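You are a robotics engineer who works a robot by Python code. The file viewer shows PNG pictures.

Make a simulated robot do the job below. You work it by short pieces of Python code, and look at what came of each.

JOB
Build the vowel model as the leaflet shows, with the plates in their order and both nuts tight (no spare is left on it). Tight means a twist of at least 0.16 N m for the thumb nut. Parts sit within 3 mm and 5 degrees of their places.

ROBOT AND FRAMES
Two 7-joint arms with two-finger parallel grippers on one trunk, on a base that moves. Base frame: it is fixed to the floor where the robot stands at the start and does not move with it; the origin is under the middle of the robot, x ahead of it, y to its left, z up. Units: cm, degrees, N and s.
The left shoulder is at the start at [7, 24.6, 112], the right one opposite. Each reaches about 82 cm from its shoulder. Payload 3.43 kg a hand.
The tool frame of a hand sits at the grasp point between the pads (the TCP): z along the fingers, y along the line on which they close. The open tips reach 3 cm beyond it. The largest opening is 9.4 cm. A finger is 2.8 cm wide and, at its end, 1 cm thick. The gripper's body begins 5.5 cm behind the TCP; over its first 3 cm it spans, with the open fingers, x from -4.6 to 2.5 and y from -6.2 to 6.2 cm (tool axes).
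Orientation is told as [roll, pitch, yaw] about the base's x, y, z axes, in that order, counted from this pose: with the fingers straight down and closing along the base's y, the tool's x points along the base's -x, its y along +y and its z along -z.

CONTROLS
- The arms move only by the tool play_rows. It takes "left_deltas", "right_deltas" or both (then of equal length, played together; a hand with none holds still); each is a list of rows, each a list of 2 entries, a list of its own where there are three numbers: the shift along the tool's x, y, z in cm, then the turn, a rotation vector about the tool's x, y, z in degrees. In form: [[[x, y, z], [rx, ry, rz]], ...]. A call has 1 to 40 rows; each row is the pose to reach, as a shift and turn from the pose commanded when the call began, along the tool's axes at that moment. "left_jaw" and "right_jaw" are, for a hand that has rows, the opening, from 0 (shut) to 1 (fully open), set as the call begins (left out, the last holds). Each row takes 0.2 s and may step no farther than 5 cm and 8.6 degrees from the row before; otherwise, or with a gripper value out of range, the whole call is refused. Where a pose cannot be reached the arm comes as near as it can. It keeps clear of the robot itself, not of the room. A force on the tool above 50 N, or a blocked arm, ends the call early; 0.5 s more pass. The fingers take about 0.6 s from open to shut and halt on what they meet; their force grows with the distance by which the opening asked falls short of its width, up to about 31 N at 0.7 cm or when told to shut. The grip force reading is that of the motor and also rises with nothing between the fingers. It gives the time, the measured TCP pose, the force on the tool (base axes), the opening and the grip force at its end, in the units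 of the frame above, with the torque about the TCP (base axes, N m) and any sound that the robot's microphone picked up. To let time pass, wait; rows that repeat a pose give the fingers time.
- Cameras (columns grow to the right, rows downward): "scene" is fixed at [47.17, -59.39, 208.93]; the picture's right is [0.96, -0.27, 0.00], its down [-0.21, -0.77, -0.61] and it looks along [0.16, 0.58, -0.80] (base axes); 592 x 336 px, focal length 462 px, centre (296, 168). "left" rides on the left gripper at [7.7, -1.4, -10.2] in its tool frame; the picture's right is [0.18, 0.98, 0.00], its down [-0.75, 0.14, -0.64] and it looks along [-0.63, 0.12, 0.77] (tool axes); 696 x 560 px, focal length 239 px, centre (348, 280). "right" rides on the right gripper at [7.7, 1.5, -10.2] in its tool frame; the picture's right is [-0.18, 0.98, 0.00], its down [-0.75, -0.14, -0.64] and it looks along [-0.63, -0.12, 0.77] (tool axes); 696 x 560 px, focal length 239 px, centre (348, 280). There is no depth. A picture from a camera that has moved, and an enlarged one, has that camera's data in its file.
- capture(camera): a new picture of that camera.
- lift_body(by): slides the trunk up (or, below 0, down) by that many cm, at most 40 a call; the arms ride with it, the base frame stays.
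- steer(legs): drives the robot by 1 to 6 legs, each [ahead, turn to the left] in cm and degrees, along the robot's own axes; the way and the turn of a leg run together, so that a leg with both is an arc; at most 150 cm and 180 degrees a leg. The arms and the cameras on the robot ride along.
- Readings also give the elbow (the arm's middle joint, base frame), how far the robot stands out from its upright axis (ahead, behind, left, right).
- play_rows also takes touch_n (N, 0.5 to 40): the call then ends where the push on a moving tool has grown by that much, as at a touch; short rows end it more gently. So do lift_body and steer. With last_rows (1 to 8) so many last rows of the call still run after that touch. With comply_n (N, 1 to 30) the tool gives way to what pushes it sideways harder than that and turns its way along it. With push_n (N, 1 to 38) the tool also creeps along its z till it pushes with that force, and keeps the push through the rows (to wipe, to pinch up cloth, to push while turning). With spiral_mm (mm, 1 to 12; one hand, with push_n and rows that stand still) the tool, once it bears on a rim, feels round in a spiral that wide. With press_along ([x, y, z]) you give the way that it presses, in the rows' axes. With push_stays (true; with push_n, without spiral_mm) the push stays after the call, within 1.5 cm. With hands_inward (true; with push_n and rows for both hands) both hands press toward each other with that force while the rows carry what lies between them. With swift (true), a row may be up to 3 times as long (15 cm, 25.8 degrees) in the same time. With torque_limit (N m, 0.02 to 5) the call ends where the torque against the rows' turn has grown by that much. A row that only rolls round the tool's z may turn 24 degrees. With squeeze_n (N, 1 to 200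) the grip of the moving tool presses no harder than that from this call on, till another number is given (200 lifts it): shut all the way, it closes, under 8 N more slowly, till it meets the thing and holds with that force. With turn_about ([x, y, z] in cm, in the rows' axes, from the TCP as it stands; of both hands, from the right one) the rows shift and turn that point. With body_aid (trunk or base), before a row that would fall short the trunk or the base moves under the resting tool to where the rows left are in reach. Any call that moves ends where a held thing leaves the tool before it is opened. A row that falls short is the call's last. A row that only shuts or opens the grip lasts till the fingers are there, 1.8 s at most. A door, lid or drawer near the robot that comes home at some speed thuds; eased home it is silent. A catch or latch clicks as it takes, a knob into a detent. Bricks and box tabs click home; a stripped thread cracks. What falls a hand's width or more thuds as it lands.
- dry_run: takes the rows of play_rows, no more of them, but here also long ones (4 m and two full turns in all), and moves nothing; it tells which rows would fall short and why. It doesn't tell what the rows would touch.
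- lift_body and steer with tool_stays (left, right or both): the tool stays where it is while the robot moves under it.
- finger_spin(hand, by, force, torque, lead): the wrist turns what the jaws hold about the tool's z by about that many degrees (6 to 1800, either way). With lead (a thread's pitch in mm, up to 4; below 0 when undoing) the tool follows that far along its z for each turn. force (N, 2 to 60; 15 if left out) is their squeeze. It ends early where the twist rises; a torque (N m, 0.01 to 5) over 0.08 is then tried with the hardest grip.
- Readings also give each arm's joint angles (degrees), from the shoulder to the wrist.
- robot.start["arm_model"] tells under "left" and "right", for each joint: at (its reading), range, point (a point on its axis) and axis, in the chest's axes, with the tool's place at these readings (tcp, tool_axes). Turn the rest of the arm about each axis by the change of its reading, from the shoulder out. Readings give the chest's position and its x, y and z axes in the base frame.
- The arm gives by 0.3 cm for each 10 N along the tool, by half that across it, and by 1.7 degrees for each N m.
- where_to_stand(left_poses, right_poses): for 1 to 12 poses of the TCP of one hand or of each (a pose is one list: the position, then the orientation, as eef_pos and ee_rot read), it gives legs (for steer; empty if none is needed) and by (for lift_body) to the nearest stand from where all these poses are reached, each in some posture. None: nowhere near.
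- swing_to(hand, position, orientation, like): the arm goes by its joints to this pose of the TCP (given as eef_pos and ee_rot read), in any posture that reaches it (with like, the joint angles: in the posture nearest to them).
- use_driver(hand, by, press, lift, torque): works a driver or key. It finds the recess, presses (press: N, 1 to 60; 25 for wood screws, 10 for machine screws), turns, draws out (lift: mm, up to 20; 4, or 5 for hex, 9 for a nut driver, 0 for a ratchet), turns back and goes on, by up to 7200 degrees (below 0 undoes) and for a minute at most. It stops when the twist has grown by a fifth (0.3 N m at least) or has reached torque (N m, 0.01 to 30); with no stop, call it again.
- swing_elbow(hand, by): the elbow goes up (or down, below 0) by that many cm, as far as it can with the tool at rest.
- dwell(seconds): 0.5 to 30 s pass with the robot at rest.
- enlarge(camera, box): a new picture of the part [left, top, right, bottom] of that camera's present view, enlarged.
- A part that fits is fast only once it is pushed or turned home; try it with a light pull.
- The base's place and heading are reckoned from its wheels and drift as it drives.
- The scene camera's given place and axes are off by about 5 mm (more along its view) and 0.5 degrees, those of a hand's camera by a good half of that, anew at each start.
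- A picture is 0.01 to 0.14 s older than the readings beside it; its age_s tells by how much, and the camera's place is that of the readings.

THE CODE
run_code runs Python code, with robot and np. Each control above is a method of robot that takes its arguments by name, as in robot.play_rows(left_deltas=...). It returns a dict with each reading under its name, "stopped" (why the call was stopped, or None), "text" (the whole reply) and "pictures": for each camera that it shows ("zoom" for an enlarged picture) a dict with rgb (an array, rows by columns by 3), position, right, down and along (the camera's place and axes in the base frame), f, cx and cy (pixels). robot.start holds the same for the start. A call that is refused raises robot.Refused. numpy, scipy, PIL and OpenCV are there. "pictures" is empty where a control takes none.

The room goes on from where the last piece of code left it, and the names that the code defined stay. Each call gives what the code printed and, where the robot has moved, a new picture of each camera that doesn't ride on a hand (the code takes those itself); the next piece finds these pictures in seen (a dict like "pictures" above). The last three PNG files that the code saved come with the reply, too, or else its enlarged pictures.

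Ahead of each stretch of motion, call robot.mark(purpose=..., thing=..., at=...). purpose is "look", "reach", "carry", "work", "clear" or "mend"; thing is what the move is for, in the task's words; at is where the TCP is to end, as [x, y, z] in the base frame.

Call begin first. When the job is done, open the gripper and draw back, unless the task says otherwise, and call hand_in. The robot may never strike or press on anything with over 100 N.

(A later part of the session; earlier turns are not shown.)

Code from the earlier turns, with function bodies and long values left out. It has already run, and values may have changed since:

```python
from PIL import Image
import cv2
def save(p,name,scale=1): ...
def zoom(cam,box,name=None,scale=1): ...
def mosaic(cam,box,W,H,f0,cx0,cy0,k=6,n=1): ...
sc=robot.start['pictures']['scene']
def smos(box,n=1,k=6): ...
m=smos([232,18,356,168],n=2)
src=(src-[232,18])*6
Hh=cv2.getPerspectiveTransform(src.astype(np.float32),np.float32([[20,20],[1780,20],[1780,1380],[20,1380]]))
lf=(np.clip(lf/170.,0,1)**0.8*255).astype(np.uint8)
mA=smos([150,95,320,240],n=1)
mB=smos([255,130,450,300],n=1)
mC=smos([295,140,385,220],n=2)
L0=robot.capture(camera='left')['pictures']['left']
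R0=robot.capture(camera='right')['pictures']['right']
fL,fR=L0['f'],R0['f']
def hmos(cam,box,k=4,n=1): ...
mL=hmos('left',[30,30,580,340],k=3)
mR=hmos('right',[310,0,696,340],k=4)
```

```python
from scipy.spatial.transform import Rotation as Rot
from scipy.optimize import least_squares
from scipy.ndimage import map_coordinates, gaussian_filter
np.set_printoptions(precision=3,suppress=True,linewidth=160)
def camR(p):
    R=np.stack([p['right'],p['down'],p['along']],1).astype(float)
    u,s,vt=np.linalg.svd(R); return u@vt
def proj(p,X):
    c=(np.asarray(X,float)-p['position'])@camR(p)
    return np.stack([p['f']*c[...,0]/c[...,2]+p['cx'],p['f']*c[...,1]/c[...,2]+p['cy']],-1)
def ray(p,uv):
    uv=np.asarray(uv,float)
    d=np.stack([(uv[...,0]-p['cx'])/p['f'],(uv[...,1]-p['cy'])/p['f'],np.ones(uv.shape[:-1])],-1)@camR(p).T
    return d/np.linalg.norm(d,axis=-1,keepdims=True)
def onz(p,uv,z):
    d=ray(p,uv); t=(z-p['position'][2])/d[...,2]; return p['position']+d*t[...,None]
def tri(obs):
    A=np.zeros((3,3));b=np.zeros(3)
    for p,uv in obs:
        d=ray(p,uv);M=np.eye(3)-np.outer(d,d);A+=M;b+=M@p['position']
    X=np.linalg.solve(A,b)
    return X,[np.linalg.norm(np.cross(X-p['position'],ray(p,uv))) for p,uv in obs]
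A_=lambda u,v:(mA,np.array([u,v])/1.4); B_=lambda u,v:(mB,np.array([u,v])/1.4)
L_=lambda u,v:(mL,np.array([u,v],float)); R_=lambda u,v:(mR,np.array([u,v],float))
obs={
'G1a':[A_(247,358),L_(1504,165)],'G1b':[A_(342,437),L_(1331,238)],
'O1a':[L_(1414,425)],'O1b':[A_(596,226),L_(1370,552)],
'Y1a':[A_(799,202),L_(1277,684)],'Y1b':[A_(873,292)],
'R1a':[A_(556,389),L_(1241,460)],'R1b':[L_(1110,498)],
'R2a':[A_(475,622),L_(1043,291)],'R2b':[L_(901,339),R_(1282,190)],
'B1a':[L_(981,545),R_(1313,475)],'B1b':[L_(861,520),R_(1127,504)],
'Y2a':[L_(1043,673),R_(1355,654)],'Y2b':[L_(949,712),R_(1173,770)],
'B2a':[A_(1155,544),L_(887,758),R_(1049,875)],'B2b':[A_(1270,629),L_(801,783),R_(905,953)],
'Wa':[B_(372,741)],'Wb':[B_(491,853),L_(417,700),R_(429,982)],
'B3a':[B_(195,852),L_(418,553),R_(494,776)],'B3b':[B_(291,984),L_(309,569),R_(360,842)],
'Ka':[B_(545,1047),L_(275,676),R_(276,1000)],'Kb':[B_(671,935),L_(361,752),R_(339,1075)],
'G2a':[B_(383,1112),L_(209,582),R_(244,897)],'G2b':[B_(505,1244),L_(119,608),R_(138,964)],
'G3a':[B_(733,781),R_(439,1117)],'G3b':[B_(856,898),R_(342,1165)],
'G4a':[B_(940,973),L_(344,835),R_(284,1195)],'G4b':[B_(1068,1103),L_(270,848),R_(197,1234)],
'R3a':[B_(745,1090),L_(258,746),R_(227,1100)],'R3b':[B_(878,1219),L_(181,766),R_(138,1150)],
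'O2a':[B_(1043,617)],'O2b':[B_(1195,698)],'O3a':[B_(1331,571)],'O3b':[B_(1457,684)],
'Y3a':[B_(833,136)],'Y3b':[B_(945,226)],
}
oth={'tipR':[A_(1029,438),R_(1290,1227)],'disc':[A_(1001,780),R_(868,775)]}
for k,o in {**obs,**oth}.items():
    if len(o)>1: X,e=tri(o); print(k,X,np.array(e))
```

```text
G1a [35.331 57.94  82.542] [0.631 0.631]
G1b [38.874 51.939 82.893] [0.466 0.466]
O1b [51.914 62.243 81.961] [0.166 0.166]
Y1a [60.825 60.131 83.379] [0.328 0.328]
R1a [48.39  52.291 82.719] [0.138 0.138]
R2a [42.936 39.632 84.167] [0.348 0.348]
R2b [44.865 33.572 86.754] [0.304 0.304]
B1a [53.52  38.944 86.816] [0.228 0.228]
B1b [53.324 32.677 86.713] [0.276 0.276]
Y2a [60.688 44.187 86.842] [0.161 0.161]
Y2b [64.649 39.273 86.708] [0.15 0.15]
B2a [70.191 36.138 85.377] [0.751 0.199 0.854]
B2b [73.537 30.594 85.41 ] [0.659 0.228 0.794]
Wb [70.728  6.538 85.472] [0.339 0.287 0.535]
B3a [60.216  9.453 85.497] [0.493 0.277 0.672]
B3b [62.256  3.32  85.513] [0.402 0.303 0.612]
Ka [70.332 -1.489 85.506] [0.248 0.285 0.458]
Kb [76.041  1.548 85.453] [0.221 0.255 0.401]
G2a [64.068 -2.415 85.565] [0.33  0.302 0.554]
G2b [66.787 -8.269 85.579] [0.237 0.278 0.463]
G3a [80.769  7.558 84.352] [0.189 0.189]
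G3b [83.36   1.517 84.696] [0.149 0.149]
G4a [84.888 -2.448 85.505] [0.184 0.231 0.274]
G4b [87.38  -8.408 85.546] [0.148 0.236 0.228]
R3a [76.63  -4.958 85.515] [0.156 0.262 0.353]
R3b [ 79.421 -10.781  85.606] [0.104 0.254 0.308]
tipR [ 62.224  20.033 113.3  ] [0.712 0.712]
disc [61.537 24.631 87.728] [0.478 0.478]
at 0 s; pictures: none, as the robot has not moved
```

```python
def sample(p,X,img=None):
    uv=proj(p,X)-0.5
    im=p['rgb'] if img is None else img
    return np.stack([map_coordinates(im[...,c].astype(np.float32),[uv[...,1],uv[...,0]],order=1,mode='nearest') for c in range(3)],-1)
def refine_circle(p,uv,z,r0,span=0.2,it=3,n=48,fixr=False):
    c=onz(p,uv,z); r=r0
    th=np.linspace(0,2*np.pi,n,endpoint=False); dirs=np.stack([np.cos(th),np.sin(th),0*th],-1)
    for i in range(it):
        s=np.linspace(-span,span,41)
        X=c+dirs[:,None,:]*(r+s)[None,:,None]
        v=sample(p,X)
        out=np.median(v[:,-5:].reshape(-1,3),0)
        d=np.linalg.norm(v-out,axis=-1)
        d=gaussian_filter(d,(0,1.0))
        g=-np.gradient(d,axis=1)
        j=np.clip(g.argmax(1),1,39); ii=np.arange(n)
        a,b,cc=g[ii,j-1],g[ii,j],g[ii,j+1]
        off=np.clip(0.5*(a-cc)/np.where(np.abs(a-2*b+cc)<1e-6,-1e-6,a-2*b+cc),-1,1)
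        rr=r+s[j]+off*(s[1]-s[0])
        P=c[:2]+dirs[:,:2]*rr[:,None]
        f=lambda q:np.linalg.norm(P-q[:2],axis=1)-(r0 if fixr else q[2])
        so=least_squares(f,[c[0],c[1],r],loss='cauchy',f_scale=0.015)
        c=np.array([so.x[0],so.x[1],z]); r=r0 if fixr else so.x[2]
        res=np.median(np.abs(so.fun))
    return proj(p,c),r,res
robs={}
for k,o in obs.items():
    robs[k]=[]
    for p,uv in o:
        u,r,res=refine_circle(p,uv,85.5,0.48)
        robs[k].append((p,u)); print(k,'S' if p['f']>2000 else ('L' if p is mL else 'R'),u-uv,round(r,3),round(res,3))
```

```text
G1a S [0.177 0.252] 0.474 0.007
G1a L [0.684 1.282] 0.495 0.003
G1b S [0.473 0.103] 0.476 0.006
G1b L [0.124 1.016] 0.495 0.003
O1a L [0.8   0.958] 0.493 0.004
O1b S [0.51  0.227] 0.472 0.006
O1b L [0.725 0.67 ] 0.493 0.005
Y1a S [0.608 0.173] 0.469 0.006
Y1a L [0.315 0.   ] 0.482 0.008
Y1b S [0.225 0.5  ] 0.475 0.006
R1a S [-0.279  0.887] 0.474 0.005
R1a L [-0.257  0.741] 0.497 0.005
R1b L [0.437 0.722] 0.494 0.004
R2a S [ 0.073 -0.333] 0.465 0.012
R2a L [0.416 0.81 ] 0.493 0.005
R2b L [0.413 0.569] 0.495 0.005
R2b R [-0.029  0.86 ] 0.502 0.003
B1a L [0.374 0.584] 0.493 0.005
B1a R [0.215 1.044] 0.502 0.003
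B1b L [ 0.187 -0.007] 0.492 0.005
B1b R [-0.196  1.77 ] 0.502 0.004
Y2a L [0.151 0.287] 0.487 0.006
Y2a R [0.18  0.576] 0.498 0.003
Y2b L [0.375 0.749] 0.487 0.006
Y2b R [0.57  1.036] 0.5 0.005
B2a S [ 0.572 -0.006] 0.48 0.004
B2a L [-0.05  -0.021] 0.485 0.007
B2a R [0.225 0.526] 0.502 0.006
B2b S [0.409 0.546] 0.48 0.006
B2b L [0.553 0.233] 0.481 0.007
B2b R [-0.139  0.891] 0.493 0.008
Wa S [0.509 0.478] 0.484 0.006
Wb S [0.243 0.509] 0.479 0.005
Wb L [0.441 0.517] 0.489 0.008
Wb R [0.194 0.603] 0.491 0.006
B3a S [-0.01   0.468] 0.479 0.006
B3a L [0.155 0.739] 0.488 0.007
B3a R [0.789 0.635] 0.496 0.005
B3b S [ 0.373 -0.147] 0.484 0.005
B3b L [0.463 0.552] 0.485 0.008
B3b R [0.006 1.094] 0.495 0.005
Ka S [0.081 0.259] 0.481 0.004
Ka L [0.214 0.155] 0.471 0.013
Ka R [-0.083  0.423] 0.487 0.006
Kb S [0.384 0.687] 0.479 0.004
Kb L [0.032 0.904] 0.475 0.012
Kb R [0.766 0.838] 0.484 0.005
G2a S [-0.101  0.655] 0.484 0.005
G2a L [0.826 0.05 ] 0.485 0.008
G2a R [0.245 1.069] 0.491 0.004
G2b S [0.502 0.466] 0.483 0.005
G2b L [0.501 0.543] 0.481 0.008
G2b R [0.197 1.026] 0.489 0.004
G3a S [0.163 0.176] 0.483 0.006
G3a R [0.185 1.128] 0.484 0.007
G3b S [0.394 0.173] 0.484 0.004
G3b R [-0.483  0.538] 0.484 0.006
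G4a S [0.819 0.474] 0.484 0.004
G4a L [-0.002  0.375] 0.466 0.013
G4a R [0.246 0.249] 0.487 0.008
G4b S [0.173 0.313] 0.487 0.004
G4b L [0.103 0.023] 0.467 0.017
G4b R [-0.233  0.268] 0.482 0.009
R3a S [0.491 0.538] 0.484 0.005
R3a L [-0.116  0.285] 0.476 0.012
R3a R [-0.051  0.65 ] 0.488 0.005
R3b S [0.083 0.705] 0.484 0.004
R3b L [ 0.891 -0.269] 0.475 0.014
R3b R [-0.285  0.382] 0.481 0.006
O2a S [0.667 0.182] 0.486 0.006
O2b S [0.46 0.68] 0.482 0.006
O3a S [0.857 0.483] 0.482 0.006
O3b S [-0.003  0.556] 0.485 0.007
Y3a S [0.4   0.298] 0.48 0.007
Y3b S [0.481 0.05 ] 0.48 0.004
at 0 s; pictures: none, as the robot has not moved
```

```python
names=sorted(set(k[:-1] for k in robs))
def adj(p,d):
    q=dict(p); R=camR(p)
    q['position']=p['position']+R@d[:3]
    R2=R@Rot.from_rotvec(np.radians(d[3:6])).as_matrix()
    q['right'],q['down'],q['along']=R2.T
    if len(d)>6: q['f']=p['f']*(1+d[6]/100)
    return q
def cid(p): return 0 if p['f']>2000 else (1 if p is mL else 2)
def mkx():
    x=[0]*21+[85.5,6.5]
    for n in names:
        a=onz(*robs[n+'a'][0],85.5); b=onz(*robs[n+'b'][0],85.5)
        x+=[(a[0]+b[0])/2,(a[1]+b[1])/2,np.arctan2(a[1]-b[1],a[0]-b[0])]
    return np.array(x,float)
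def resid(x,fs=1e-3):
    r=[]
    for i,n in enumerate(names):
        cx,cy,t=x[23+3*i:26+3*i]
        for s,sg in (('a',1),('b',-1)):
            X=np.array([cx+sg*x[22]/2*np.cos(t),cy+sg*x[22]/2*np.sin(t),x[21]])
            for p,uv in robs[n+s]:
                c=cid(p); r+=list((proj(adj(p,x[7*c:7*c+7]),X)-uv)/0.3)
    r+=list(x[0:7]/[.4,.4,.7,.4,.4,.4,fs])+list(x[7:14]/[.2,.2,.3,.25,.25,.25,fs])+list(x[14:21]/[.2,.2,.3,.25,.25,.25,fs])
    return np.array(r)
for fs in (1e-3,1.0):
    so=least_squares(resid,mkx(),args=(fs,)); x=so.x
    print(x[:21].reshape(3,7),x[21:23],np.sqrt(np.mean((so.fun[:-21]*.3)**2)))
    print('sd',np.sqrt(np.diag(np.linalg.inv(so.jac.T@so.jac)))[:26])
    if fs<0.01: x0=x
for i,n in enumerate(names): print(n,x0[23+3*i:25+3*i],round(np.degrees(x0[25+3*i]),1))
```

```text
[[-0.191  0.024 -0.5    0.329 -0.397 -0.085 -0.   ]
 [-0.053 -0.146 -0.345 -0.171 -0.163  0.194 -0.   ]
 [ 0.151  0.141  0.418 -0.081  0.028  0.008  0.   ]] [86.649  6.36 ] 0.037334533463155226
sd [0.252 0.196 0.526 0.053 0.093 0.117 0.001 0.174 0.146 0.207 0.047 0.094 0.109 0.001 0.153 0.138 0.195 0.046 0.097 0.109 0.001 0.276 0.03  0.193 0.179 0.003]
[[-0.174 -0.002 -0.362  0.32  -0.366 -0.094 -0.292]
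 [-0.029 -0.129 -0.311 -0.188 -0.141  0.197 -0.039]
 [ 0.109  0.13   0.384 -0.135  0.047  0.025  0.16 ]] [86.559  6.375] 0.04041311381313609
sd [0.255 0.233 0.57  0.077 0.112 0.118 0.466 0.179 0.148 0.211 0.087 0.099 0.109 0.266 0.167 0.14  0.2   0.102 0.1   0.112 0.254 0.32  0.039 0.238 0.192 0.003]
B1 [53.641 35.721] 87.8
B2 [70.996 33.06 ] 121.3
B3 [60.59   6.577] 108.5
G1 [36.642 52.947] 121.5
G2 [64.721 -4.957] 115.1
G3 [80.619  4.38 ] 115.1
G4 [85.049 -5.066] 112.7
K [72.305  0.317] -152.0
O1 [47.355 58.536] -167.0
O2 [94.886  8.494] 130.0
O3 [105.334   7.004] 112.0
R1 [48.696 47.607] 117.4
R2 [43.601 36.335] 116.7
R3 [77.087 -7.461] 115.8
W [68.453  9.547] 116.8
Y1 [60.201 55.292] 108.1
Y2 [62.957 41.674] 128.1
Y3 [94.592 32.57 ] 115.9
at 0 s; pictures: none, as the robot has not moved
```

```python
dS,dL,dR=x0[0:6].copy(),x0[7:13].copy(),x0[14:20].copy()
ZP=x0[21]; HS=x0[22]
plates={n:np.array([x0[23+3*i],x0[24+3*i],np.degrees(x0[25+3*i])]) for i,n in enumerate(names)}
cA,cB,cC,cL,cR=adj(mA,dS),adj(mB,dS),adj(mC,dS),adj(mL,dL),adj(mR,dR)
def top(p,z,xr,yr,s=10):
    # picture: up = +x, left = +y
    xs=xr[1]-(np.arange(int((xr[1]-xr[0])*s))+.5)/s; ys=yr[1]-(np.arange(int((yr[1]-yr[0])*s))+.5)/s
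    X=np.stack([*np.meshgrid(xs,ys,indexing='ij'),np.full((len(xs),len(ys)),z)],-1)
    return sample(p,X).clip(0,255).astype(np.uint8)
mAll=smos([150,20,460,336],k=4); cAll=adj(mAll,dS)
im=top(cAll,ZP,[25,115],[-25,80],14)
for gx in range(30,115,10):
    cv2.line(im,(0,int((115-gx)*14)),(im.shape[1],int((115-gx)*14)),(255,255,255),1); cv2.putText(im,str(gx),(2,int((115-gx)*14)-3),0,0.6,(255,255,255),2)
for gy in range(-20,80,10):
    cv2.line(im,(int((80-gy)*14),0),(int((80-gy)*14),im.shape[0]),(255,255,255),1); cv2.putText(im,str(gy),(int((80-gy)*14)+2,16),0,0.6,(255,255,255),2)
Image.fromarray(im).save('a.png')
a_=lambda u,v:(cA,np.array([u,v])/1.4); b_=lambda u,v:(cB,np.array([u,v])/1.4); c_=lambda u,v:(cC,np.array([u,v])/2.5)
l_=lambda u,v:(cL,np.array([u,v],float)); r_=lambda u,v:(cR,np.array([u,v],float))
print('tipR',tri([a_(1029.5,438.5),r_(1290.5,1227.5)]))
print('disc',tri([a_(1001.5,780.5),r_(868.5,775.5)]))
print('thread start R',tri([a_(1033,510),r_(1167,1130)]))
print('thread start L',tri([a_(911,400),r_(1503,998)]))
print('box corner',tri([a_(1014,992),r_(634,768),l_(440,580)]))
print('box corner',tri([a_(997,588),r_(1099,772),l_(818,704)]))
for uv in [(765,720),(932,878),(823,964),(655,805)]: print(onz(*b_(*uv),ZP))
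for uv in [(857,274),(1058,205),(1082,352),(897,411)]: print(onz(*l_(*uv),ZP))
```

```text
tipR (array([ 61.5  ,  19.693, 114.124]), [np.float64(0.01117205824913863), np.float64(0.011172058249147384)])
disc (array([60.084, 22.528, 91.689]), [np.float64(0.0013781958024317493), np.float64(0.0013781958024379182)])
thread start R (array([ 61.389,  19.485, 110.84 ]), [np.float64(0.0635134324289219), np.float64(0.06351343242893291)])
thread start L (array([ 58.576,  25.218, 110.746]), [np.float64(0.020735242744572894), np.float64(0.02073524274457347)])
box corner (array([58.226, 13.563, 91.358]), [np.float64(0.22435864152757248), np.float64(0.04044258219594537), np.float64(0.23080627207260604)])
box corner (array([61.915, 31.564, 91.468]), [np.float64(0.10019910396347453), np.float64(0.16598420447446158), np.float64(0.0753947883110927)])
[81.245  9.432 86.649]
[84.857  1.558 86.649]
[79.927 -0.669 86.649]
[76.206  7.069 86.649]
[42.959 31.343 86.649]
[39.227 38.991 86.649]
[44.074 41.452 86.649]
[47.984 33.679 86.649]
at 0 s; pictures: a.png
```

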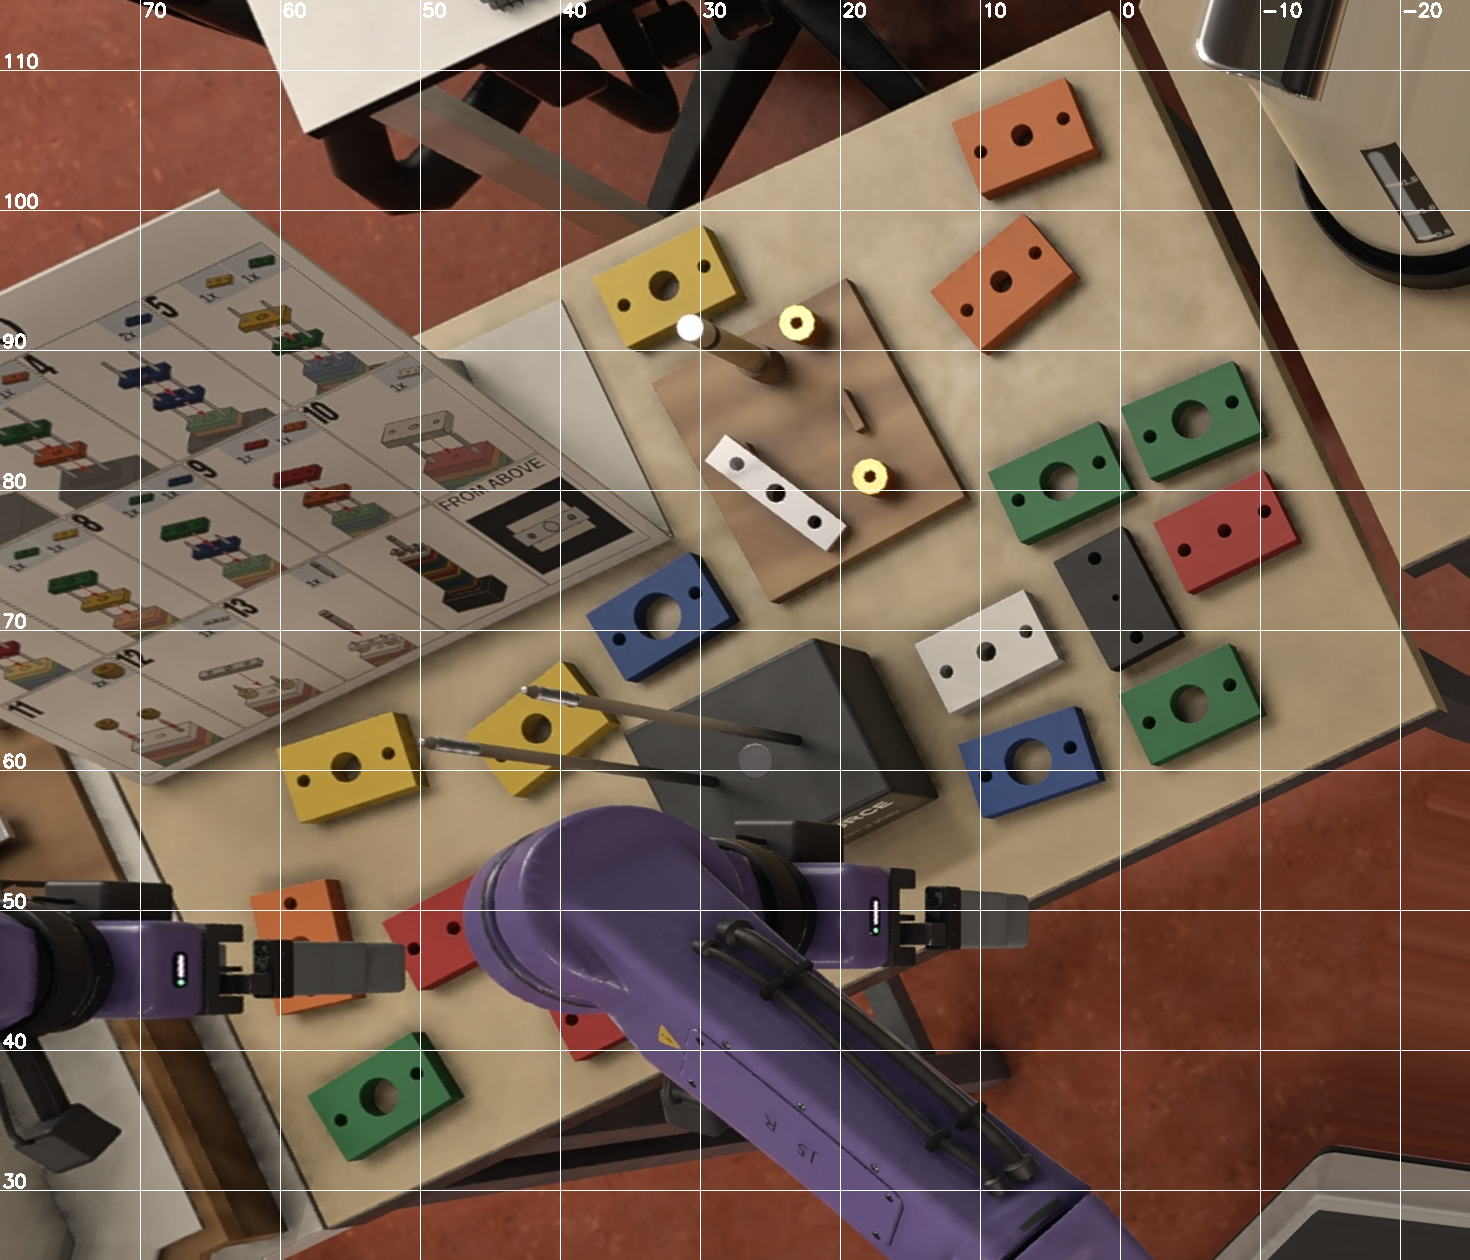

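```python
mRob=smos([0,100,330,336],k=4); save(mRob,'a.png',1.2)
cRob=adj(mRob,dS)
st=robot.start
def side(p,tcp,yoff,s=30):
    xs=np.arange(-14,12,1/s); zs=np.arange(28,-5,-1/s)
    Z,Xx=np.meshgrid(zs,xs,indexing='ij')
    X=np.stack([tcp[0]+Xx,np.full_like(Z,tcp[1]+yoff),tcp[2]+Z],-1)
    im=(np.clip(sample(p,X)/255.,0,1)**0.6*255).astype(np.uint8).copy()
    for g in range(-14,12,2): cv2.line(im,(int((g+14)*s),0),(int((g+14)*s),im.shape[0]),(255,255,255) if g else (255,0,0),1); cv2.putText(im,str(-g),(int((g+14)*s)+2,14),0,0.45,(255,255,0),1)
    for g in range(-4,28,2): cv2.line(im,(0,int((28-g)*s)),(im.shape[1],int((28-g)*s)),(255,255,255) if g else (255,0,0),1); cv2.putText(im,str(-g),(2,int((28-g)*s)-2),0,0.45,(255,255,0),1)
    return im
mH=smos([150,40,250,160],k=6); cH=adj(mH,dS)
Image.fromarray(np.hstack([side(cH,st['left_eef_pos'],-4.9),side(cH,st['left_eef_pos'],0)])).save('b.png')
save(mH,'c.png',1.6)
```

```text
at 0 s; pictures: a.png, b.png, c.png
```

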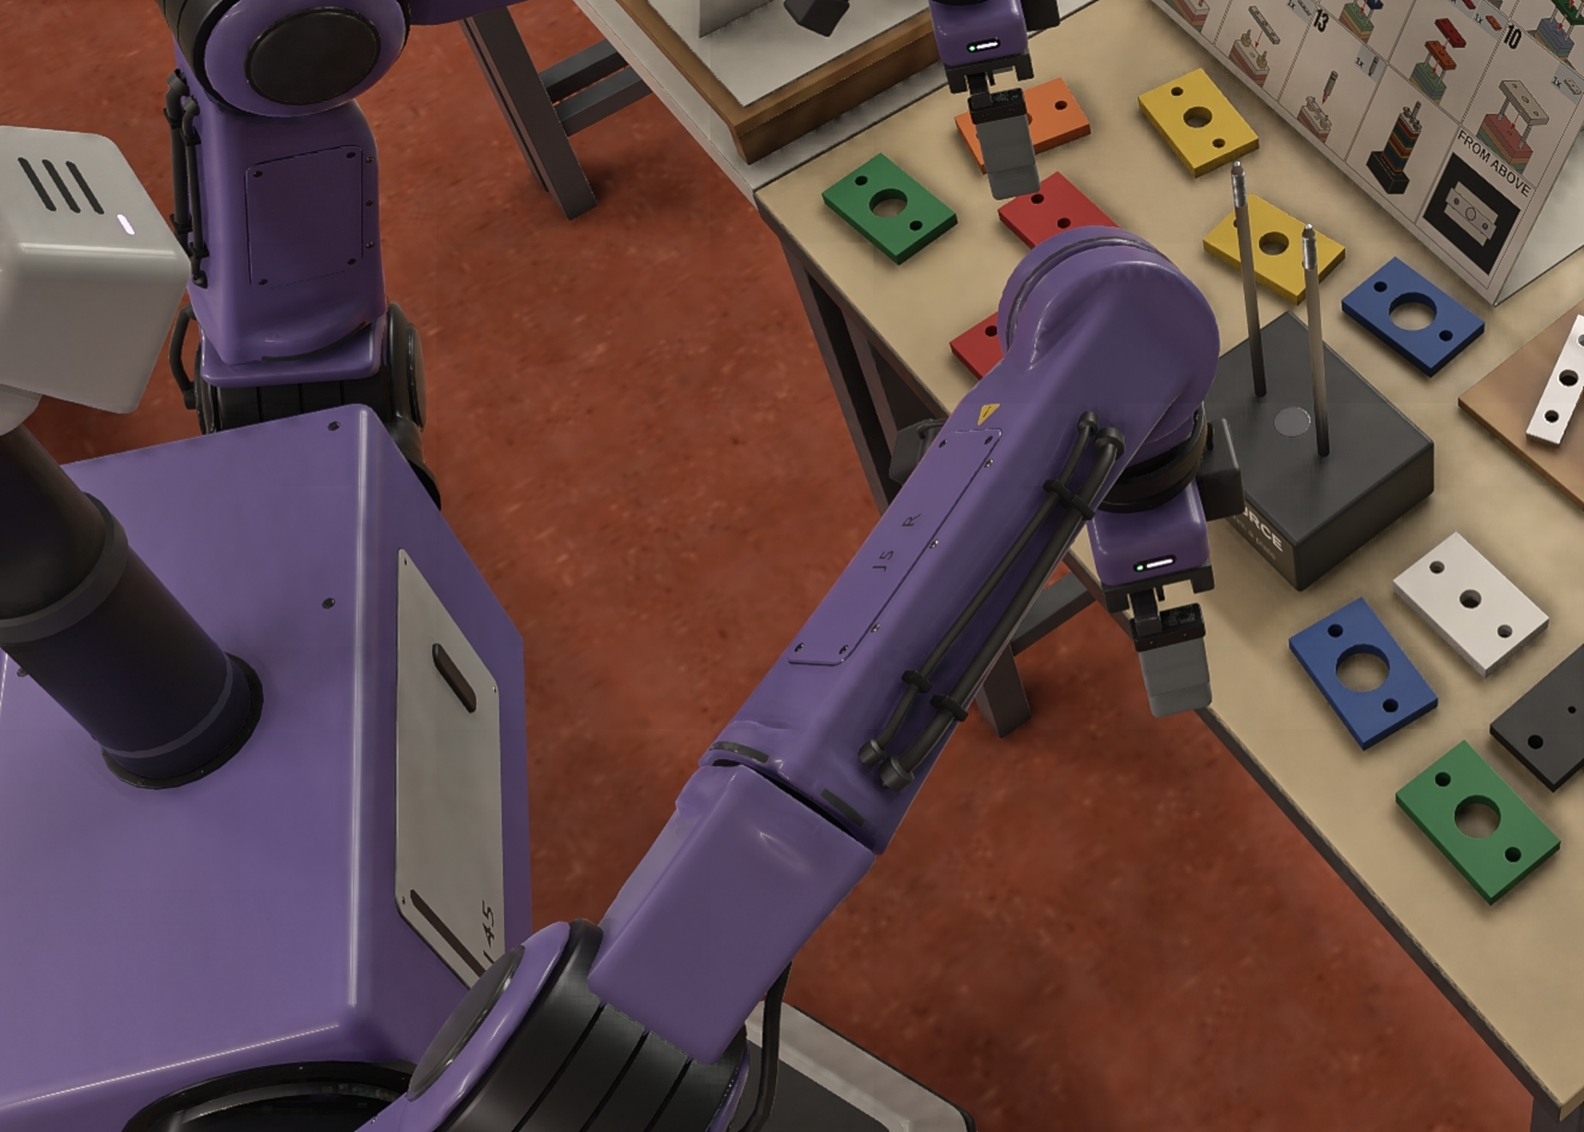

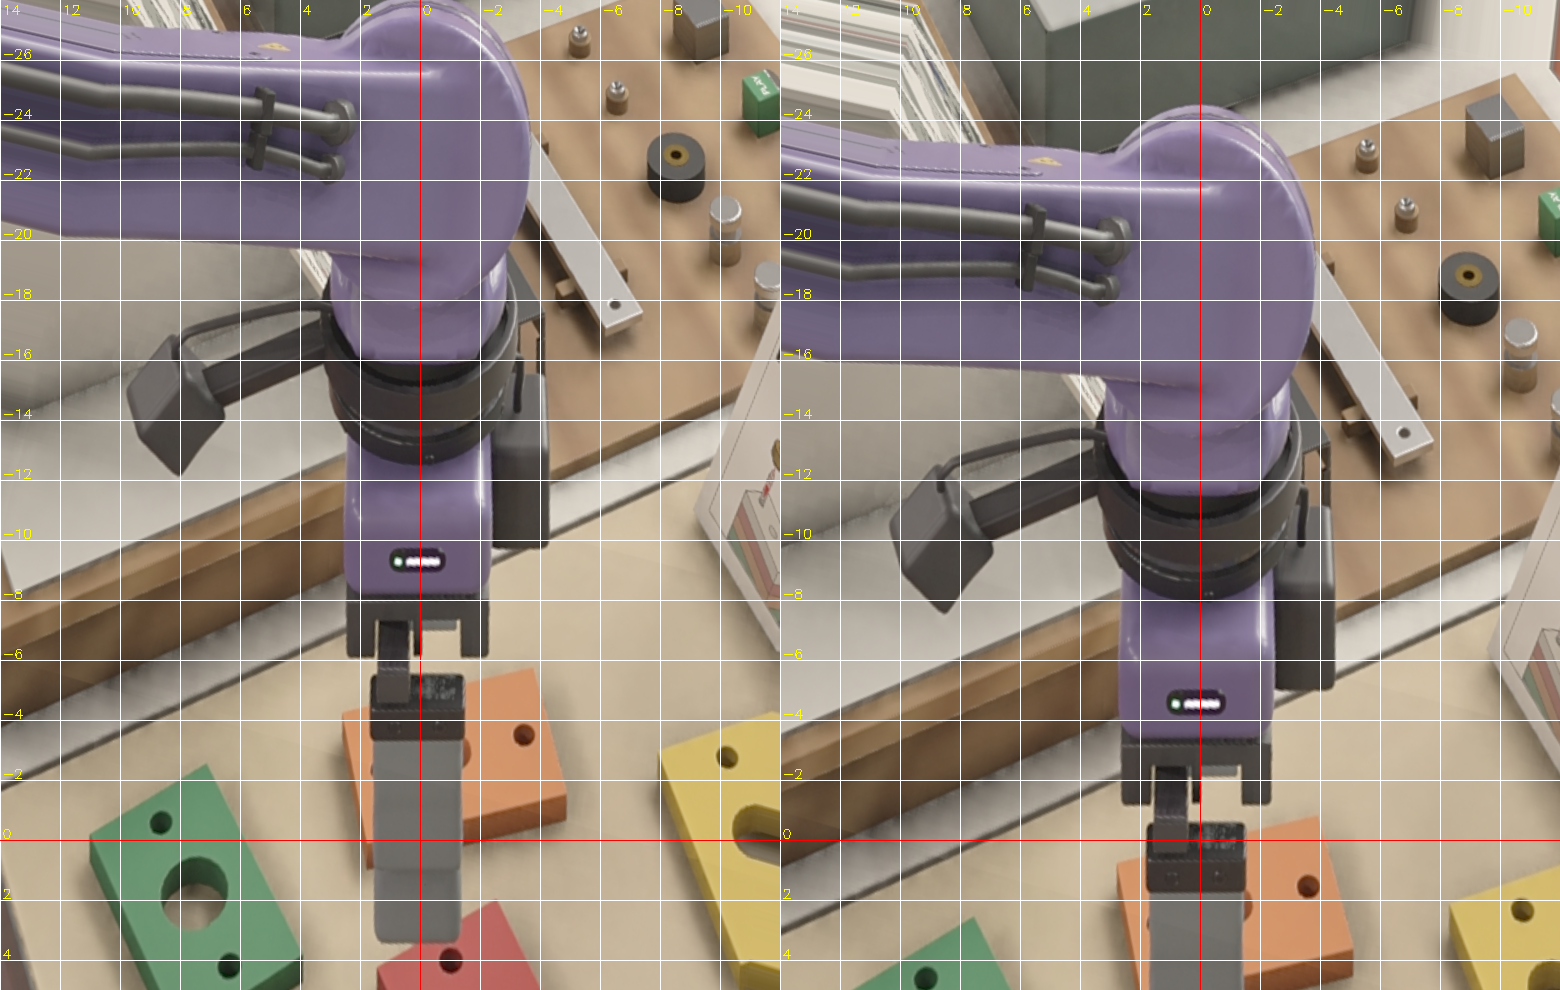

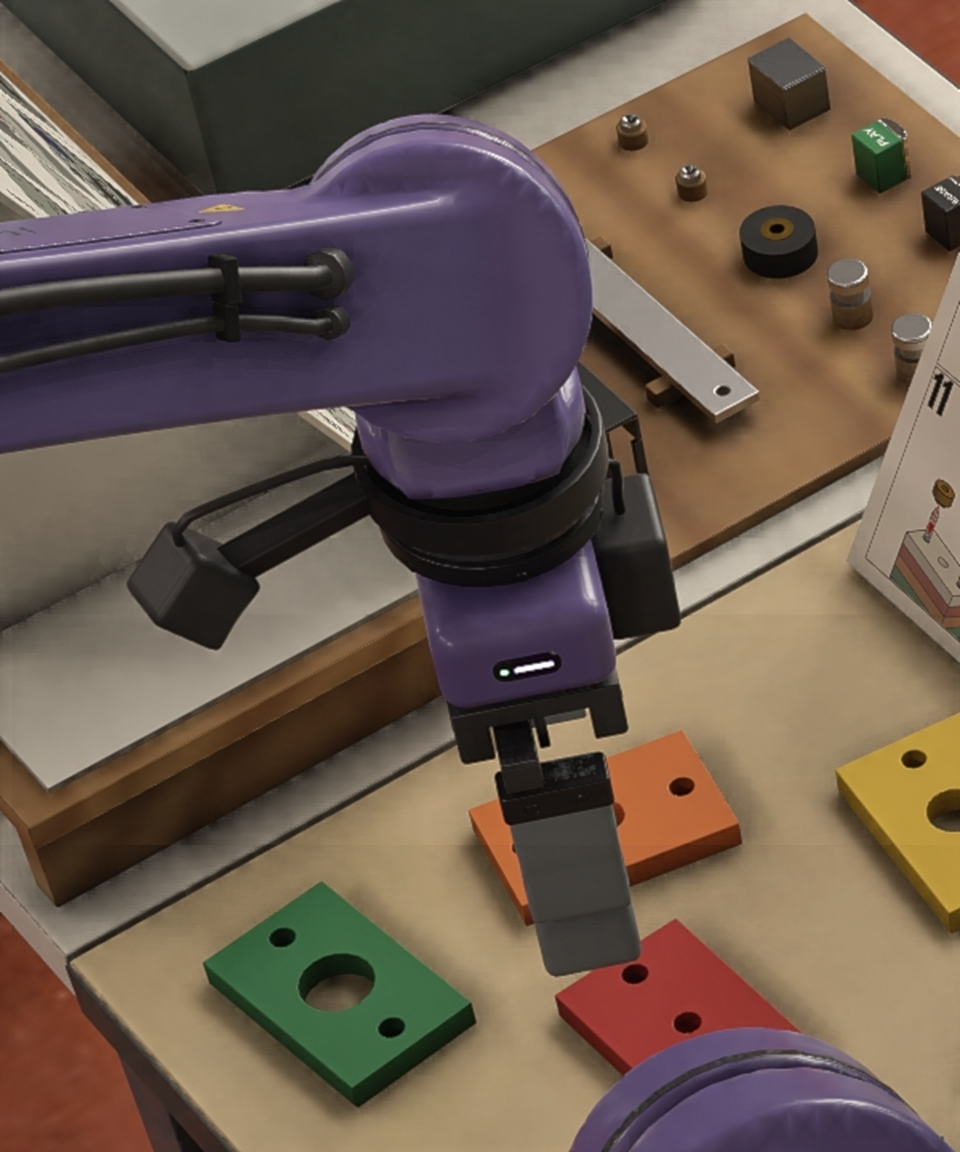

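```python
TH=np.radians(25.5)
def uv(P):
    P=np.asarray(P,float); c,s=np.cos(TH),np.sin(TH)
    Q=P.copy(); Q[...,0]=P[...,0]*c+P[...,1]*s; Q[...,1]=-P[...,0]*s+P[...,1]*c; return Q
def xy(P):
    P=np.asarray(P,float); c,s=np.cos(TH),np.sin(TH)
    Q=P.copy(); Q[...,0]=P[...,0]*c-P[...,1]*s; Q[...,1]=P[...,0]*s+P[...,1]*c; return Q
ZT=ZP-1.2
rb=lambda u,v:(cRob,np.array([u,v])/1.2)
def ony(p,uvv,ax,val):
    d=ray(p,uvv); t=(val-p['position'][ax])/d[ax]; return p['position']+d*t
print('table corners',uv(onz(*rb(755,192),ZT)),uv(onz(*rb(1563,1105),ZT)))
print('leg foot',uv(onz(*rb(1003,738),0)),uv(onz(*rb(1030,718),0)))
for z in (118,120,122,124): print('chest top',onz(*rb(360,405),z),onz(*rb(355,1020),z))
for xx in (11,12,13): print('chest bottom',ony(*rb(522,635),0,xx))
for z in (10,20,30): print('base',onz(*rb(970,1120),z),onz(*rb(790,1008),z), onz(*r_(283,0),z),onz(*r_(30,100),z))
cS=adj(sc,dS)
print('leaflet bottom',uv(onz(*b_(473,282),ZT)),uv(onz(*a_(745,35),ZT)))
def onv(p,uvv,v):
    d=uv(ray(p,uvv)); o=uv(p['position']); return o+d*(v-o[1])/d[1]
print('leaflet top',onv(cS,[349.8,87],-3.5),onv(cS,[266.2,25],38.4))
for n,pl in plates.items(): print(n,uv(pl[:2]),round((pl[2]-25.5)%180-90,1))
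print('rods',uv([60.084,22.528]),np.degrees(np.arctan2(25.218-19.485,58.576-61.389))-115.5)
for t in [b_(411,449),b_(721,200),b_(1016,428),b_(705,696)]: print('board',uv(onz(*t,ZT+0.6)))
print('nuts',uv(onz(*c_(624,813),ZT+2.2)),uv(onz(*c_(1022,516),ZT+2.2)))
print('mic base',uv(onz(*c_(858,480),ZT+0.6)))
save(R0,'a.png',1.5)
mK=smos([400,150,592,336],k=4); save(mK,'b.png',1.3)
mN=smos([0,0,260,150],k=4); save(mN,'c.png',1.3)
```

```text
table corners [49.363 40.466 85.449] [ 48.814 -47.911  85.449]
leg foot [52.735 36.18   0.   ] [56.193 36.255  0.   ]
chest top [ 11.738  17.762 118.   ] [ 12.153 -15.272 118.   ]
chest top [ 12.508  16.066 120.   ] [ 12.914 -16.244 120.   ]
chest top [ 13.278  14.371 122.   ] [ 13.675 -17.216 122.   ]
chest top [ 14.049  12.675 124.   ] [ 14.436 -18.188 124.   ]
chest bottom [11.    20.556 90.245]
chest bottom [12.    18.321 93.561]
chest bottom [13.    16.087 96.878]
base [24.193 13.252 10.   ] [ 9.679 27.787 10.   ] [23.893 11.897 10.   ] [25.525 -9.963 10.   ]
base [25.332  9.595 20.   ] [11.546 23.4   20.   ] [25.361 10.682 20.   ] [26.856 -9.341 20.   ]
base [26.472  5.937 30.   ] [13.414 19.013 30.   ] [26.829  9.466 30.   ] [28.187 -8.718 30.   ]
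leaflet bottom [83.635 -3.386 85.449] [83.575 38.169 85.449]
leaflet top [ 98.783  -3.5   111.298] [ 99.049  38.4   111.342]
B1 [63.794  9.148] -27.7
B2 [78.313 -0.725] 5.8
B3 [ 57.519 -20.148] -7.0
G1 [55.866 32.014] 6.0
G2 [ 56.283 -32.337] -0.4
G3 [ 74.651 -30.754] -0.4
G4 [ 74.583 -41.187] -2.8
K [ 65.398 -30.841] -87.5
O1 [67.942 32.447] 77.5
O2 [ 89.299 -33.183] 14.5
O3 [ 98.088 -39.025] -3.5
R1 [64.448 22.005] 1.9
R2 [54.997 14.025] 1.2
R3 [ 66.365 -39.921] 0.3
W [ 65.895 -20.853] 1.3
Y1 [78.14  23.988] -7.4
Y2 [74.766 10.51 ] 12.6
Y3 [ 99.399 -11.325] 0.4
rods [63.929 -5.533] 0.6357120314378619
board [75.934 -8.321 86.049]
board [93.862 -7.214 86.049]
board [ 94.535 -23.108  86.049]
board [ 76.732 -24.018  86.049]
nuts [ 80.245 -19.154  87.649] [ 92.292 -19.177  87.649]
mic base [ 91.247 -15.36   86.049]
at 0 s; pictures: a.png, b.png, c.png
```

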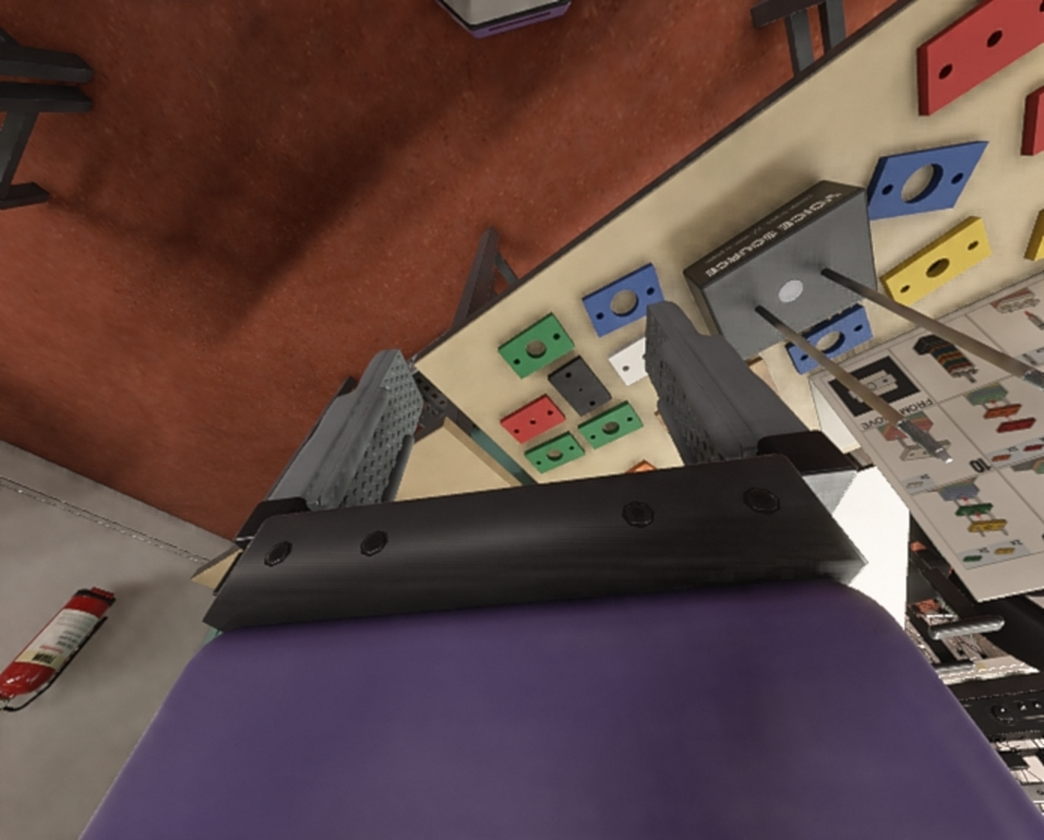

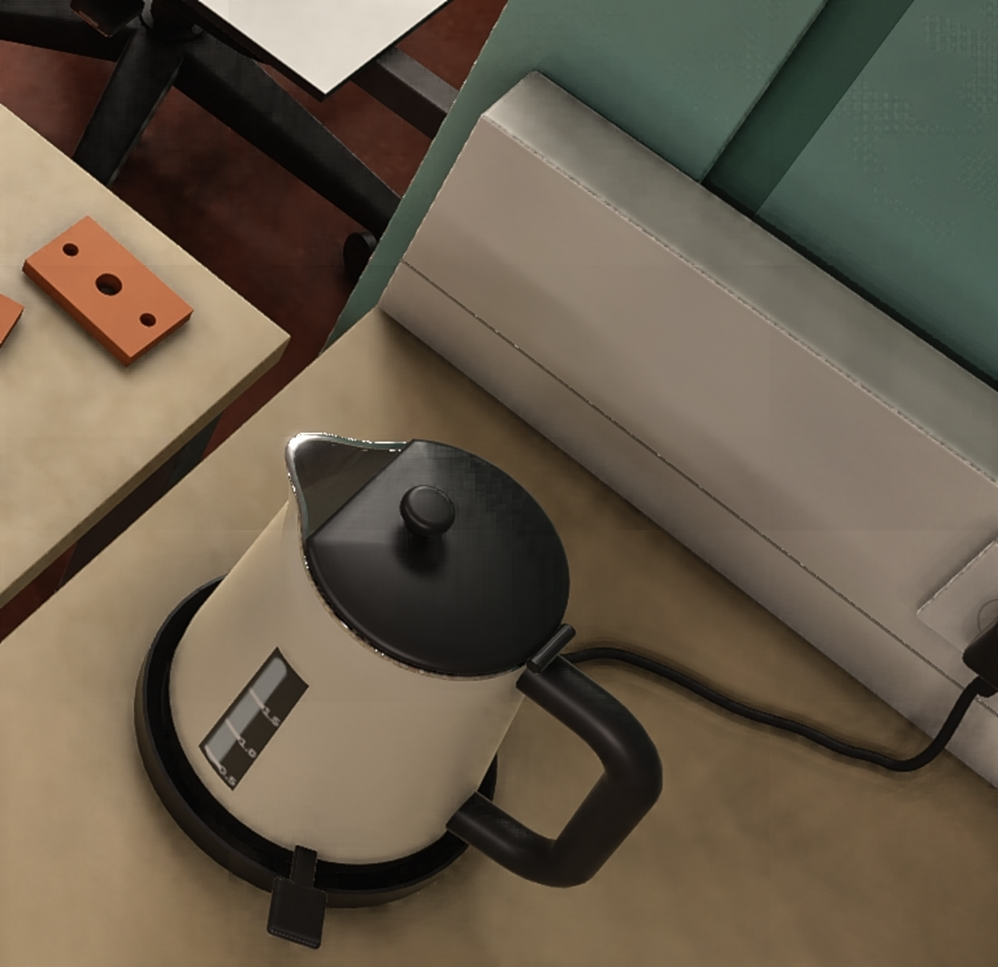

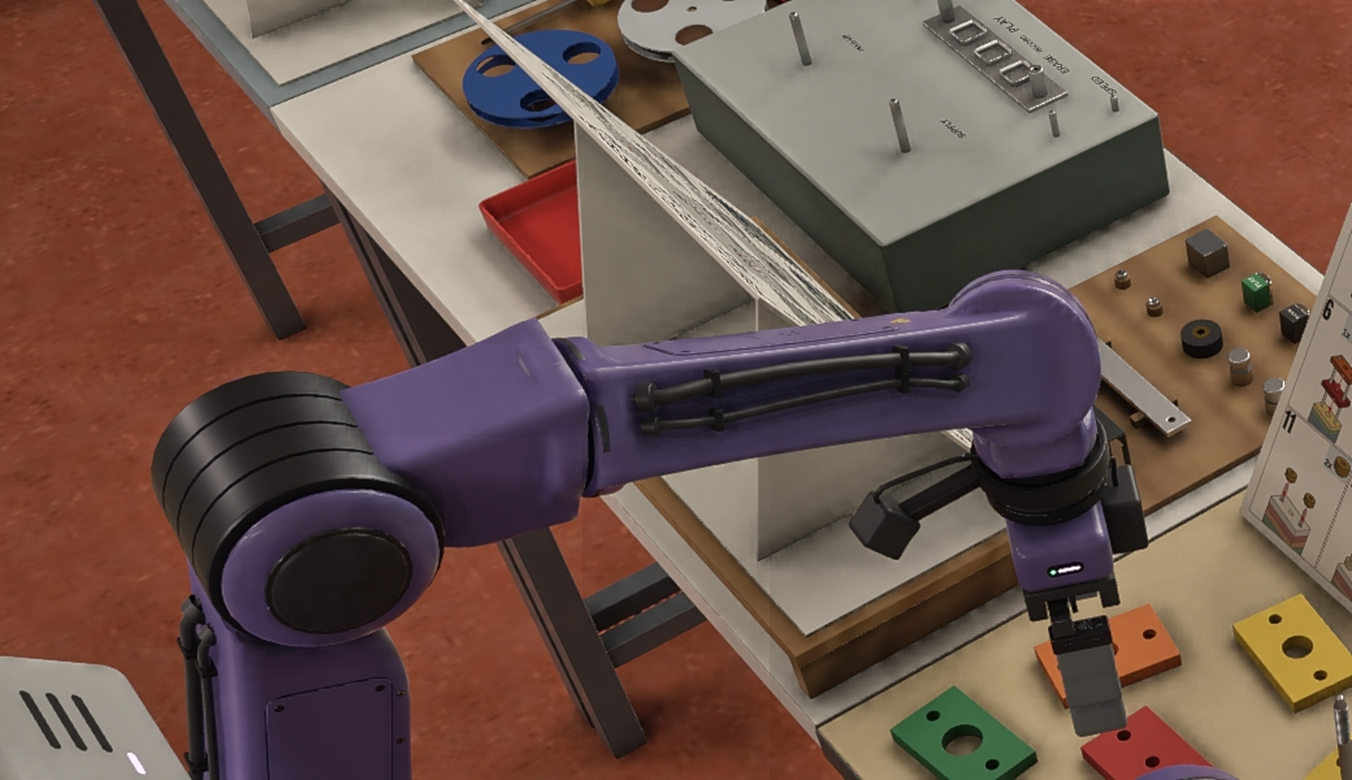

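```python
AM=robot.start['arm_model']
class Arm:
    def __init__(s,h):
        m=AM[h]; s.h=h; s.at=np.array(m['at']); s.rng=np.array(m['range']); s.pt=np.array(m['point']); s.ax=np.array(m['axis']); s.ax/=np.linalg.norm(s.ax,axis=1)[:,None]
        s.tcp=np.array(m['tcp']); T=np.array(m['tool_axes']).T; u,_,vt=np.linalg.svd(T); s.T=u@vt
        s.K=[np.array([[0,-a[2],a[1]],[a[2],0,-a[0]],[-a[1],a[0],0]]) for a in s.ax]; s.K2=[k@k for k in s.K]
    def fk(s,q):
        R=np.eye(3);t=np.zeros(3);P=np.zeros((7,3));A=np.zeros((7,3)); d=np.radians(np.asarray(q)-s.at)
        for i in range(7):
            P[i]=R@s.pt[i]+t;A[i]=R@s.ax[i]
            Ri=np.eye(3)+np.sin(d[i])*s.K[i]+(1-np.cos(d[i]))*s.K2[i]
            t=t+R@(s.pt[i]-Ri@s.pt[i]);R=R@Ri
        return R@s.tcp+t,R@s.T,P,A
    def ik(s,p,R,q0,it=60,null=0.0,mar=1.0):
        q=np.array(q0,float); lo,hi=s.rng[:,0]+mar,s.rng[:,1]-mar
        for k in range(it):
            pp,RR,P,A=s.fk(q)
            e=np.r_[p-pp,20*Rot.from_matrix(R@RR.T).as_rotvec()]
            if np.linalg.norm(e)<0.01 and (null==0 or k>it//2): break
            J=np.vstack([np.cross(A,pp-P).T,20*A.T])
            W=np.ones(7)
            for _ in range(2):
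                Jw=J*W; Ji=Jw.T@np.linalg.inv(Jw@Jw.T+0.5*np.eye(6)); dq=np.degrees(Ji@e)*W
                if null and k<it-10:
                    mid=(lo+hi)/2; half=(hi-lo)/2; g=-((q-mid)/half)**5*null
                    dq+=W*((np.eye(7)-Ji@Jw)@g)
                bad=((q<=lo)&(dq<0))|((q>=hi)&(dq>0))
                if not bad.any(): break
                W[bad]=0
            m=np.abs(dq).max()
            if m>20: dq*=20/m
            q=np.clip(q+dq,lo,hi)
        pp,RR,P,A=s.fk(q)
        return q,np.linalg.norm(np.r_[p-pp,20*Rot.from_matrix(R@RR.T).as_rotvec()])
    def margin(s,q): return min((q-s.rng[:,0]).min(),(s.rng[:,1]-q).min())
arms={h:Arm(h) for h in ('left','right')}
RD=np.diag([-1.,1,-1])
def Rz(a): return Rot.from_euler('z',a,degrees=True).as_matrix()
def Rt(head,tilt): # fingers lean toward heading by tilt
    return Rz(head)@Rot.from_euler('y',-tilt,degrees=True).as_matrix()@RD
def R_of(rpy): return Rot.from_euler('xyz',rpy,degrees=True).as_matrix()@RD
def rpy_of(R): return Rot.from_matrix(R@RD).as_euler('xyz',degrees=True)
print(Rt(0,35))
def sols(h,p,R,n=24,seed=0):
    a=arms[h]; rg=np.random.default_rng(seed); out=[]
    for i in range(n):
        q,e=a.ik(p,R,a.at if i==0 else rg.uniform(a.rng[:,0],a.rng[:,1]),it=70,null=30)
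        if e<0.1 and not any(np.abs(q-o).max()<25 for o in out): out.append(q)
    return sorted(out,key=lambda q:-a.margin(q))
import time
t0=time.time()
for u0,zc in ((15,112),(24,112),(24,124)):
    C=np.array([u0,-5.5,zc]); print('stand',C)
    for h in ('left','right'):
        for nm,p,R in (('rodtop',[63,-5.5,118],Rt(0,35)),('rodbot',[63,-5.5,95],Rt(0,35))):
            for q in sols(h,np.array(p)-C,R,12): print(h,nm,q.round(),round(arms[h].margin(q)),(arms[h].fk(q)[2][3]+C).round())
print(time.time()-t0)
```

```text
[[-0.819  0.     0.574]
 [ 0.     1.     0.   ]
 [-0.574  0.    -0.819]]
stand [ 15.   -5.5 112. ]
left rodtop [ 136.   20.   79.  101.   70.   97. -131.] 34 [ 42.  26. 132.]
left rodtop [136.  20.  79. 101. -51. -98. 108.] 34 [ 42.  26. 132.]
left rodbot [ 112.   19.   69.  114.   42.   86. -104.] 30 [ 49.  26. 122.]
left rodbot [121.  15.  61. 115. -86. -77. 126.] 29 [ 47.  24. 125.]
right rodtop [136.  20.  79. 101. -51. -98. 109.] 34 [ 42. -37. 132.]
right rodtop [ 136.   20.   79.  101.   70.   97. -131.] 34 [ 42. -37. 132.]
right rodbot [120.  16.  62. 114.  50.  77. -98.] 30 [ 47. -35. 125.]
stand [ 24.   -5.5 112. ]
left rodtop [ 139.   23.   87.  114.   70.  105. -123.] 30 [ 49.  28. 133.]
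left rodtop [ 143.   23.   84.  114.  -43. -102.  121.] 27 [ 48.  28. 134.]
left rodbot [114.  18.  72. 129.  38.  96. -95.] 15 [ 57.  25. 122.]
left rodbot [124.  14.  65. 129. -83. -85. 143.] 15 [ 56.  24. 127.]
right rodtop [ 139.   23.   87.  114.   70.  105. -123.] 30 [ 49. -39. 133.]
right rodtop [ 143.   23.   84.  114.  -43. -102.  121.] 27 [ 48. -39. 134.]
right rodbot [122.  15.  66. 129.  46.  87. -88.] 15 [ 56. -35. 126.]
stand [ 24.   -5.5 124. ]
left rodtop [ 130.   22.   79.  126.   59.   95. -105.] 18 [ 53.  27. 141.]
left rodtop [136.  20.  74. 126. -62. -89. 130.] 18 [ 51.  26. 144.]
left rodbot [106.   8.  55. 123.  27.  86. -77.] 21 [ 59.  21. 130.]
right rodtop [136.  20.  74. 126. -62. -89. 130.] 18 [ 51. -38. 144.]
right rodtop [ 131.   22.   78.  126.   60.   95. -104.] 18 [ 53. -38. 142.]
right rodbot [105.   8.  55. 123.  26.  86. -78.] 21 [ 59. -32. 130.]
4.646597862243652
at 0 s; pictures: none, as the robot has not moved
```

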